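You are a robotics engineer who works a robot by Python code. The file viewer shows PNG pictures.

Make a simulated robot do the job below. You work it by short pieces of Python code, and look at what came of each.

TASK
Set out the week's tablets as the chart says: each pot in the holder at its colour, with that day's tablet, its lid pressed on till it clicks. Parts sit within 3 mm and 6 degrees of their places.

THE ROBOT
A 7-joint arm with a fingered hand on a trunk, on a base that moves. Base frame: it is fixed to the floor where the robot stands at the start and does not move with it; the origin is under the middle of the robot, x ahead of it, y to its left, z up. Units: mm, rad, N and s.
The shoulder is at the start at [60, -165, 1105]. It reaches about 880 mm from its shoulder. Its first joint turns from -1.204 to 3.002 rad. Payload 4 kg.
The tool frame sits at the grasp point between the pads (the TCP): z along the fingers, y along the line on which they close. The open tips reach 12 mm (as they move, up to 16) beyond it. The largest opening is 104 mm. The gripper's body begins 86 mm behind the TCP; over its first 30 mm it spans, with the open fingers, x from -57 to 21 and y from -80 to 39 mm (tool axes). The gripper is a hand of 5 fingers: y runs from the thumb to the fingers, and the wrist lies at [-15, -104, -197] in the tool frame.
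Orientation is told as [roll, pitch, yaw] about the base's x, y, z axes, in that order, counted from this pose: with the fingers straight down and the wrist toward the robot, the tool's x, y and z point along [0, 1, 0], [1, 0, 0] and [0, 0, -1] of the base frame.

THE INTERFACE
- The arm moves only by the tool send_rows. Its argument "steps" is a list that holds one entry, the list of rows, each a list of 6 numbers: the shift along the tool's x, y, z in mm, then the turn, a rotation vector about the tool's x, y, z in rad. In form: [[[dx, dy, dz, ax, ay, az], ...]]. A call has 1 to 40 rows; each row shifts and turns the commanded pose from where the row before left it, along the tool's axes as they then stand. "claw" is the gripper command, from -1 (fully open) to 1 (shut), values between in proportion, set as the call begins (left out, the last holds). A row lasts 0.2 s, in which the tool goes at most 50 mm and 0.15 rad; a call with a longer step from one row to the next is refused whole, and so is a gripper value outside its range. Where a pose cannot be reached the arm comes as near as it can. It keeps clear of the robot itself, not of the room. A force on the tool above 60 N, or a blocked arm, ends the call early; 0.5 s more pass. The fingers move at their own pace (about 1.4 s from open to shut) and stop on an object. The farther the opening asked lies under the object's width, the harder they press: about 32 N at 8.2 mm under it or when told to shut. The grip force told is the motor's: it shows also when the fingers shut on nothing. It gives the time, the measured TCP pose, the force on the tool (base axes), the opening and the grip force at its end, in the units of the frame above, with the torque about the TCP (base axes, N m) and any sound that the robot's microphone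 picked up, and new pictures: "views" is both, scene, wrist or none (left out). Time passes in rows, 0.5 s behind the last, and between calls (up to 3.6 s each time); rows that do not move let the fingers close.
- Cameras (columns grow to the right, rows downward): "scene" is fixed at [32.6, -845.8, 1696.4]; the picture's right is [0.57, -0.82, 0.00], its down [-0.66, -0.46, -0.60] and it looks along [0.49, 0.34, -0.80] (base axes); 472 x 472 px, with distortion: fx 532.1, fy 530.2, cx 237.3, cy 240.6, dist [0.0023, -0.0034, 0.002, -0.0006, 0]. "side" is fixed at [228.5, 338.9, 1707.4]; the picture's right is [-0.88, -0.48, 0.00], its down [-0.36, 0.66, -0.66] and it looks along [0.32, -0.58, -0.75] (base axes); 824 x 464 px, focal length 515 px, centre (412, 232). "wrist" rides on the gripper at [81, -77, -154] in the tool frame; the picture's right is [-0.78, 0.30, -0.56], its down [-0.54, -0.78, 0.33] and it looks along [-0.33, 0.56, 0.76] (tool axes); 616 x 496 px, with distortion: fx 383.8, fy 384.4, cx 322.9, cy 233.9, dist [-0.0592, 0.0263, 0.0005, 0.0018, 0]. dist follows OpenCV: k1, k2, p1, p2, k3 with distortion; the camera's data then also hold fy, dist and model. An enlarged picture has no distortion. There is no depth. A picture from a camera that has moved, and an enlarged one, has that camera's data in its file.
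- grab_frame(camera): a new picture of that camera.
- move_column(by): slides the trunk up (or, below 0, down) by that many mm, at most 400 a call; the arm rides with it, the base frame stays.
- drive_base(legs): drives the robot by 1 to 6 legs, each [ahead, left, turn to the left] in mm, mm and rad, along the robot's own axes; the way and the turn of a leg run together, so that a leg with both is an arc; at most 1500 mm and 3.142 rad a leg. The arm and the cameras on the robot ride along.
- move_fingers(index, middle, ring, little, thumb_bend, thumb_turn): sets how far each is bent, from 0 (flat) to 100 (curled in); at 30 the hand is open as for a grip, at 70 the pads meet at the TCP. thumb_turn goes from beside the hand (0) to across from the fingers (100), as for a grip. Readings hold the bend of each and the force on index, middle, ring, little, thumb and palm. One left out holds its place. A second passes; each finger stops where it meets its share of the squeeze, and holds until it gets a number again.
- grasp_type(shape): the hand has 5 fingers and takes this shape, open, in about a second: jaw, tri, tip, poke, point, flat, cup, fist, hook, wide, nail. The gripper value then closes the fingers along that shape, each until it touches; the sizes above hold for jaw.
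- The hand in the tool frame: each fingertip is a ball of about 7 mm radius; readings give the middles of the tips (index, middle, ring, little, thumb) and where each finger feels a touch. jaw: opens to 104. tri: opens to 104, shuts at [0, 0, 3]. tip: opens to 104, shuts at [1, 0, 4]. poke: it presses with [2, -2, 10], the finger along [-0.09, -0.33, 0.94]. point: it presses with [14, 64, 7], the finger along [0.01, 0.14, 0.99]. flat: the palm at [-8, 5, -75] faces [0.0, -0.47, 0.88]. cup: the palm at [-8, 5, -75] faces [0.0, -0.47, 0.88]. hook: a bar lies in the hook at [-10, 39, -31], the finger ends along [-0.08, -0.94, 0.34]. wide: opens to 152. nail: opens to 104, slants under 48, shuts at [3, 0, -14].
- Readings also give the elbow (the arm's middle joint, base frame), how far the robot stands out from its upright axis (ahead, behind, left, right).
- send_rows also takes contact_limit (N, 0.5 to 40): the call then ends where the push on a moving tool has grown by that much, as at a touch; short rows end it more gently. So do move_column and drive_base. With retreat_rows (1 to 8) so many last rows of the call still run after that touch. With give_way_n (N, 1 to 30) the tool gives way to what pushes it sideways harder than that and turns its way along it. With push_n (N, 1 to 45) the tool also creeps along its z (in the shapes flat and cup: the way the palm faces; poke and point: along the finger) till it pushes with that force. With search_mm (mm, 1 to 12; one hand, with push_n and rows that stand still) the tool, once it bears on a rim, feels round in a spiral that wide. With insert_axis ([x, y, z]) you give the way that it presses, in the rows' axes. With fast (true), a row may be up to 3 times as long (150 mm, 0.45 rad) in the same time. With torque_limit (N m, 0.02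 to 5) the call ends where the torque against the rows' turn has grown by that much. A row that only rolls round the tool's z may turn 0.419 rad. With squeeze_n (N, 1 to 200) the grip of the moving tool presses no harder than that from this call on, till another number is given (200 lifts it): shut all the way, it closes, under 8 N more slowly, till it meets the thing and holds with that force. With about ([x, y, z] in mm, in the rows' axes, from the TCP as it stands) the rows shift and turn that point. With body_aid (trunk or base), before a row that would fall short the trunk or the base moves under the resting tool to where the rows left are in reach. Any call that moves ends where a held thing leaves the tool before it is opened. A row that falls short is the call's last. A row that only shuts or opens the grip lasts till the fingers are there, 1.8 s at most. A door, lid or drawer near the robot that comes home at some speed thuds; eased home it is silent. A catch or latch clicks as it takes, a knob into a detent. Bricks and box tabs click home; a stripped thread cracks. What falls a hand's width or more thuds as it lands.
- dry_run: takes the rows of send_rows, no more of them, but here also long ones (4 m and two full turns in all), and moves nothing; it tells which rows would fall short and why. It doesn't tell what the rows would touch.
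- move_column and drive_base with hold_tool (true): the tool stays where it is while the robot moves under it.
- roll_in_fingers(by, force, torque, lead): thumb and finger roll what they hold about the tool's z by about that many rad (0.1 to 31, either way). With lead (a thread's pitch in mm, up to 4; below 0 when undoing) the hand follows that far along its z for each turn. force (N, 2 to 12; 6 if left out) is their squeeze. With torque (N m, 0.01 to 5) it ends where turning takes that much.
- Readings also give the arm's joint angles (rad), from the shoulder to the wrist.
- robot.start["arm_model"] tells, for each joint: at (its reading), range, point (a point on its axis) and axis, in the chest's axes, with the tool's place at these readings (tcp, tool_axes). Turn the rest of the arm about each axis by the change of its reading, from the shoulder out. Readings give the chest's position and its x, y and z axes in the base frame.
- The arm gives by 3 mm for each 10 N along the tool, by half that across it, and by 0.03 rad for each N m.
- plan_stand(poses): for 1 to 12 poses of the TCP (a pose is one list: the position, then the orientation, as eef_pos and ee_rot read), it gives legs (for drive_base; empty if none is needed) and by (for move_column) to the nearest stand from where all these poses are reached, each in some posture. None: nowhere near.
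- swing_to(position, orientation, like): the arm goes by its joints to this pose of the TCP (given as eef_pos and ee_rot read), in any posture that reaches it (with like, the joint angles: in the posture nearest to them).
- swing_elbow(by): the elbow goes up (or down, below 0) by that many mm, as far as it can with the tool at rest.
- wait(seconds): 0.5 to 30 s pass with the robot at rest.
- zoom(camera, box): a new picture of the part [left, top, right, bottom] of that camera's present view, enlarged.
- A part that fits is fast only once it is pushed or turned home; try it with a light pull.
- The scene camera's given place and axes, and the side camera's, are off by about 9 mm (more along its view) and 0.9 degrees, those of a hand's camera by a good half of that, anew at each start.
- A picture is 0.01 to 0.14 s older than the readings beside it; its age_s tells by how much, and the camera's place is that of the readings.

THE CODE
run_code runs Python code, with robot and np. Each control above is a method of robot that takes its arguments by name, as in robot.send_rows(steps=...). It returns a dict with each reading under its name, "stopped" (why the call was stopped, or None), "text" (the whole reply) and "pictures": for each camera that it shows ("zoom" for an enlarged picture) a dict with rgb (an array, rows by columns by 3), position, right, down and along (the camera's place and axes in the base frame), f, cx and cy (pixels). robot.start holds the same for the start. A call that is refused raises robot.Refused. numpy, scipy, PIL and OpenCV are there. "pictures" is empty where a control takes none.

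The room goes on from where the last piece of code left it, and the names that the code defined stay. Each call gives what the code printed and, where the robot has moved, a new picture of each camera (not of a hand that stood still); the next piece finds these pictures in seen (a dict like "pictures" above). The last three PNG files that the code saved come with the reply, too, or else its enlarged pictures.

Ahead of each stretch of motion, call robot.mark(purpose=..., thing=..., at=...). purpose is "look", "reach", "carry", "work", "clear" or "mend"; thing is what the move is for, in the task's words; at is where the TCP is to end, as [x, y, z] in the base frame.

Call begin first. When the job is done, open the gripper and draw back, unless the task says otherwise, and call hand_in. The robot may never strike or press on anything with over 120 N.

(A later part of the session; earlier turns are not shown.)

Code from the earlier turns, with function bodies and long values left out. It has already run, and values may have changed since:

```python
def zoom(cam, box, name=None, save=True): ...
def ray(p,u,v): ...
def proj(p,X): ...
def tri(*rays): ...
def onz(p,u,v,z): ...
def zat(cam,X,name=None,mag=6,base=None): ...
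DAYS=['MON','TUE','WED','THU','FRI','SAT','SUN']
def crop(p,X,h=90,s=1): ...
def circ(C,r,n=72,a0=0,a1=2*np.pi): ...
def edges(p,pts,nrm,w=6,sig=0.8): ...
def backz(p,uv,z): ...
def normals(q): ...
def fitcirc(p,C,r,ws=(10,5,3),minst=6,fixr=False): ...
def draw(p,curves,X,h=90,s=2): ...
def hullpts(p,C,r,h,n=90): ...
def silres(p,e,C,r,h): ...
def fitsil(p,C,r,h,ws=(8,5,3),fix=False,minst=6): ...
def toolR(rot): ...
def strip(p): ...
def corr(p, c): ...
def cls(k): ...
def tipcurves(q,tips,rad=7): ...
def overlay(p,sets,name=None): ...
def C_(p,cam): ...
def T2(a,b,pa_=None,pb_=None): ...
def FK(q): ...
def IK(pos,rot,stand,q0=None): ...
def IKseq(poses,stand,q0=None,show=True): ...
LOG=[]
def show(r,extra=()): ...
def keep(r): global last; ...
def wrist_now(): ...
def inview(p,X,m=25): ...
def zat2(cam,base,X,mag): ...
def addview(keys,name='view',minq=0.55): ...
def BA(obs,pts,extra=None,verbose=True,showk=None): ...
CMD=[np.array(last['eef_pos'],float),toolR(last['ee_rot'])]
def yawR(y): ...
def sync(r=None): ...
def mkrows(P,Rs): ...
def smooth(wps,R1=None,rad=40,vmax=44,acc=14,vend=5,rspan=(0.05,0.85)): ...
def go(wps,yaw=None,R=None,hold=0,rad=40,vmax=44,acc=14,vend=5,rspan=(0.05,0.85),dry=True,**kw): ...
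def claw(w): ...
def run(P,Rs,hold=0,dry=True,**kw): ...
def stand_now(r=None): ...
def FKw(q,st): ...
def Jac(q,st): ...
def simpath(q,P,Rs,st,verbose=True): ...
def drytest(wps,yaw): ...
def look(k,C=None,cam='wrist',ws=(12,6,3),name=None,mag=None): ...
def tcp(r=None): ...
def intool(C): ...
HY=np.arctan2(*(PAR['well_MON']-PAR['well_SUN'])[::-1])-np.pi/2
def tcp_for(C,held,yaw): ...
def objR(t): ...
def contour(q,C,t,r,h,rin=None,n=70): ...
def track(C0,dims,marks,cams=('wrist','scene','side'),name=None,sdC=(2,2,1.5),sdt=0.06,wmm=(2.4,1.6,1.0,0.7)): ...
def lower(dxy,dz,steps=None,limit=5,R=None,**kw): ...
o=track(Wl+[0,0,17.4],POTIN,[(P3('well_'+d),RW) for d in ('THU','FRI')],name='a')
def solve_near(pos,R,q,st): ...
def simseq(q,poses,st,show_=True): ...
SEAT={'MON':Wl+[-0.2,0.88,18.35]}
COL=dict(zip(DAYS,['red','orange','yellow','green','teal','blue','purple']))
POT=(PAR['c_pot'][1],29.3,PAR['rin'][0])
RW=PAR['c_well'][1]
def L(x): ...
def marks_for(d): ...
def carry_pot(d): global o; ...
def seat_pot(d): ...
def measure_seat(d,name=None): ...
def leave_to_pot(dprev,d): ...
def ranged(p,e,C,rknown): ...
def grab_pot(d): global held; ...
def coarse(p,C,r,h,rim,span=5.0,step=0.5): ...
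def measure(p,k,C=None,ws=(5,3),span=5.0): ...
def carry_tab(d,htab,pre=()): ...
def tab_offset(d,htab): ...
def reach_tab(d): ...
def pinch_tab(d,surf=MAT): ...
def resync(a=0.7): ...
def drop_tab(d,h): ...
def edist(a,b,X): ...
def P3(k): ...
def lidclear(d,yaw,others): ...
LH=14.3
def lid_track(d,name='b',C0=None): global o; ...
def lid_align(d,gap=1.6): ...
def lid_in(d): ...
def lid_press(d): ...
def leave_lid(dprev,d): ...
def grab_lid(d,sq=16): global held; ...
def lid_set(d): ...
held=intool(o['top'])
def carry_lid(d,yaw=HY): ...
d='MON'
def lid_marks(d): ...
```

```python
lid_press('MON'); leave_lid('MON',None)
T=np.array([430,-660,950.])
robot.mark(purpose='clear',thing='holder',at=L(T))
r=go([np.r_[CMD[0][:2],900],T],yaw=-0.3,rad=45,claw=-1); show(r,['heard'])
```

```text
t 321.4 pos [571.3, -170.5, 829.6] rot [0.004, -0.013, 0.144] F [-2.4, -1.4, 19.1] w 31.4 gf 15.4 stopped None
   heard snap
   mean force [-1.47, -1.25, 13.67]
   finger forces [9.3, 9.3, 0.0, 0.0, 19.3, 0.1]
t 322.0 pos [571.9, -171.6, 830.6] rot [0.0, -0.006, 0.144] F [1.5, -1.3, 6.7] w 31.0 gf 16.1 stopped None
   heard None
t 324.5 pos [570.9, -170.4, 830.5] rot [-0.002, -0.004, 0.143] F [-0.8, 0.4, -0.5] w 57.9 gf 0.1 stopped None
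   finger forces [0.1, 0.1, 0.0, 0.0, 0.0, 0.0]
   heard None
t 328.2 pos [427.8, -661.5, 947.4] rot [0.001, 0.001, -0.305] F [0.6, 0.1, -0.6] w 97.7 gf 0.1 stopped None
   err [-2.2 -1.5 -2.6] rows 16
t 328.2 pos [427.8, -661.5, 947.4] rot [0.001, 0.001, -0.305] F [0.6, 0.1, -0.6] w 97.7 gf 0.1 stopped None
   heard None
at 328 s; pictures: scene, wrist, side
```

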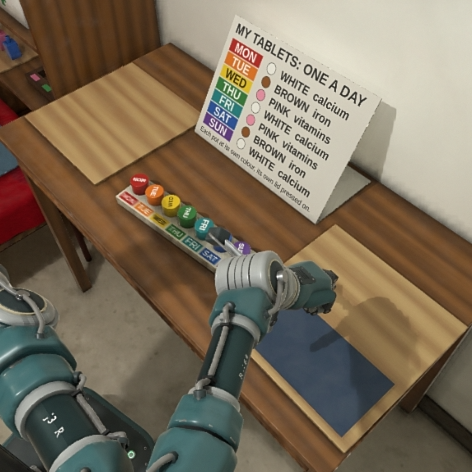

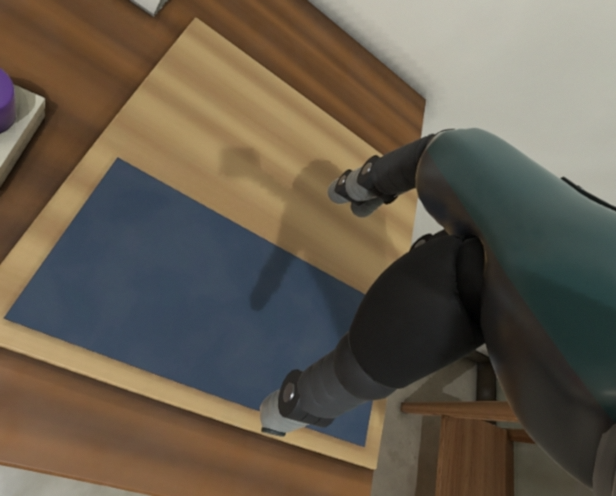

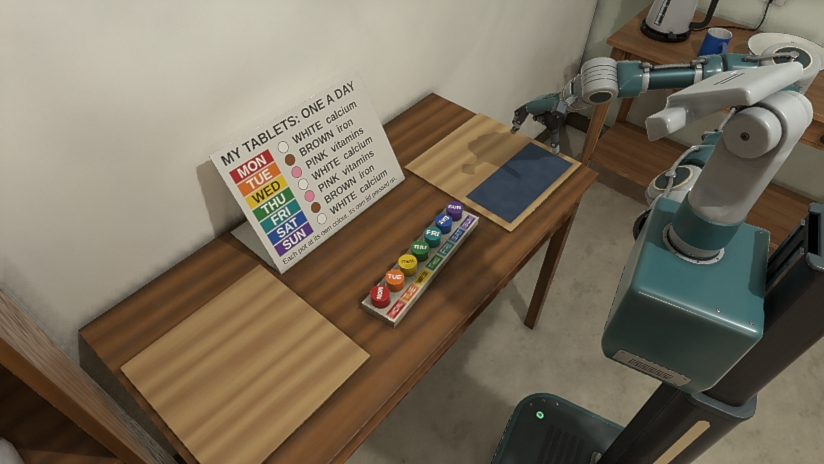

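```python
for d in DAYS:
    Wl=P3('well_'+d)
    o=track(SEAT[d]+[0,0,9.5],(20.1,27.6,None),[],cams=('scene','side'),sdt=0.03,wmm=(1.6,1.2,0.8,0.7))
    print(d,'lid top - well',(o['top']-Wl).round(1),'tilt',np.degrees(o['tilt']).round(1),o['info'])
print([(l['clock'],l['heard']) for l in LOG if l.get('heard')], 'stops',[(l['clock'],l['stopped']) for l in LOG if l['stopped']])
print('max force',max(np.linalg.norm(l['ft_force']) for l in LOG))
zoom('side',[345,245,465,330],'a'); zoom('side',[395,190,515,275],'b'); zoom('scene',[110,160,265,295],'c')
```

```text
MON lid top - well [ 0.9  0.9 28. ] tilt [-0.3  0.4] [('scene', 'obj', 0.5), ('side', 'obj', 0.61)]
TUE lid top - well [-0.8 -0.4 27.9] tilt [ 0.9 -0.2] [('scene', 'obj', 0.7), ('side', 'obj', 0.71)]
WED lid top - well [ 0.1 -0.4 28. ] tilt [0.6 0. ] [('scene', 'obj', 0.47), ('side', 'obj', 0.51)]
THU lid top - well [ 0.8  0.7 27.8] tilt [0.2 0.1] [('scene', 'obj', 0.51), ('side', 'obj', 0.51)]
FRI lid top - well [-0.7 -0.7 28. ] tilt [0.6 0.8] [('scene', 'obj', 0.6), ('side', 'obj', 0.53)]
SAT lid top - well [ 0.1 -0.3 27.3] tilt [-0.3  2.1] [('scene', 'obj', 0.37), ('side', 'obj', 0.46)]
SUN lid top - well [ 0.4 -0.9 28. ] tilt [0.5 1. ] [('scene', 'obj', 0.4), ('side', 'obj', 0.5)]
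[(225.5, 'snap'), (238.1, 'snap'), (252.0, 'snap'), (267.5, 'snap'), (283.7, 'snap'), (302.4, 'snap'), (321.4, 'snap')] stops [(222.7, "stopped in row 6: the force on the tool changed by as much as was asked; the commanded pose now lies on the row's line, as far along as the tool got")]
max force 20.439667316274985
at 335 s; pictures: a.png, b.png, c.png
```

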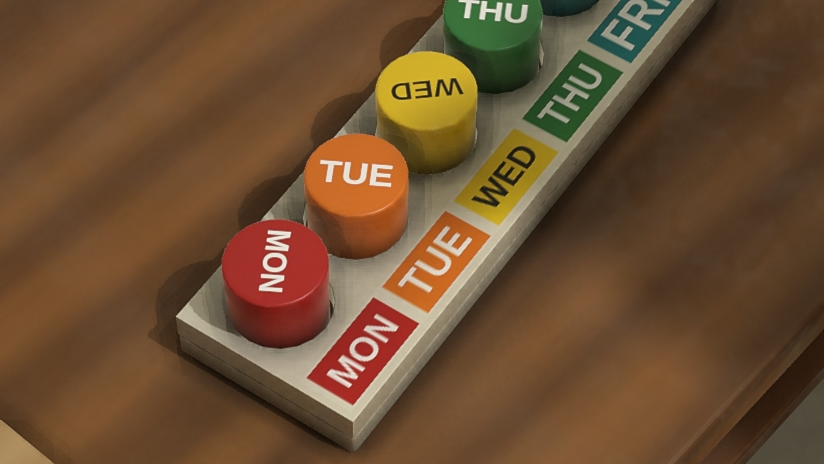

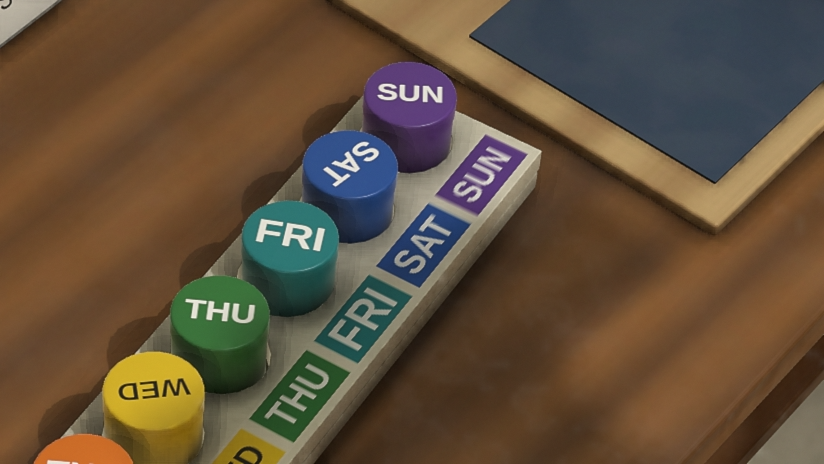

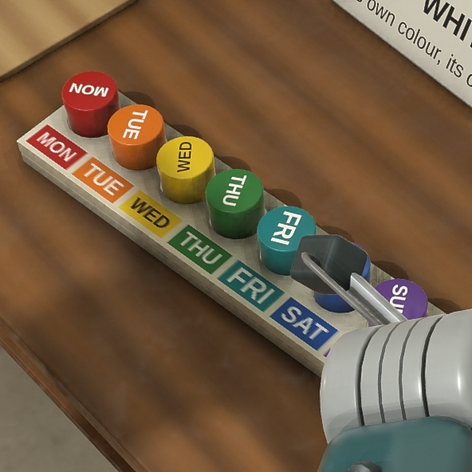

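Request:
hand_in()

```text
Handed in.
```

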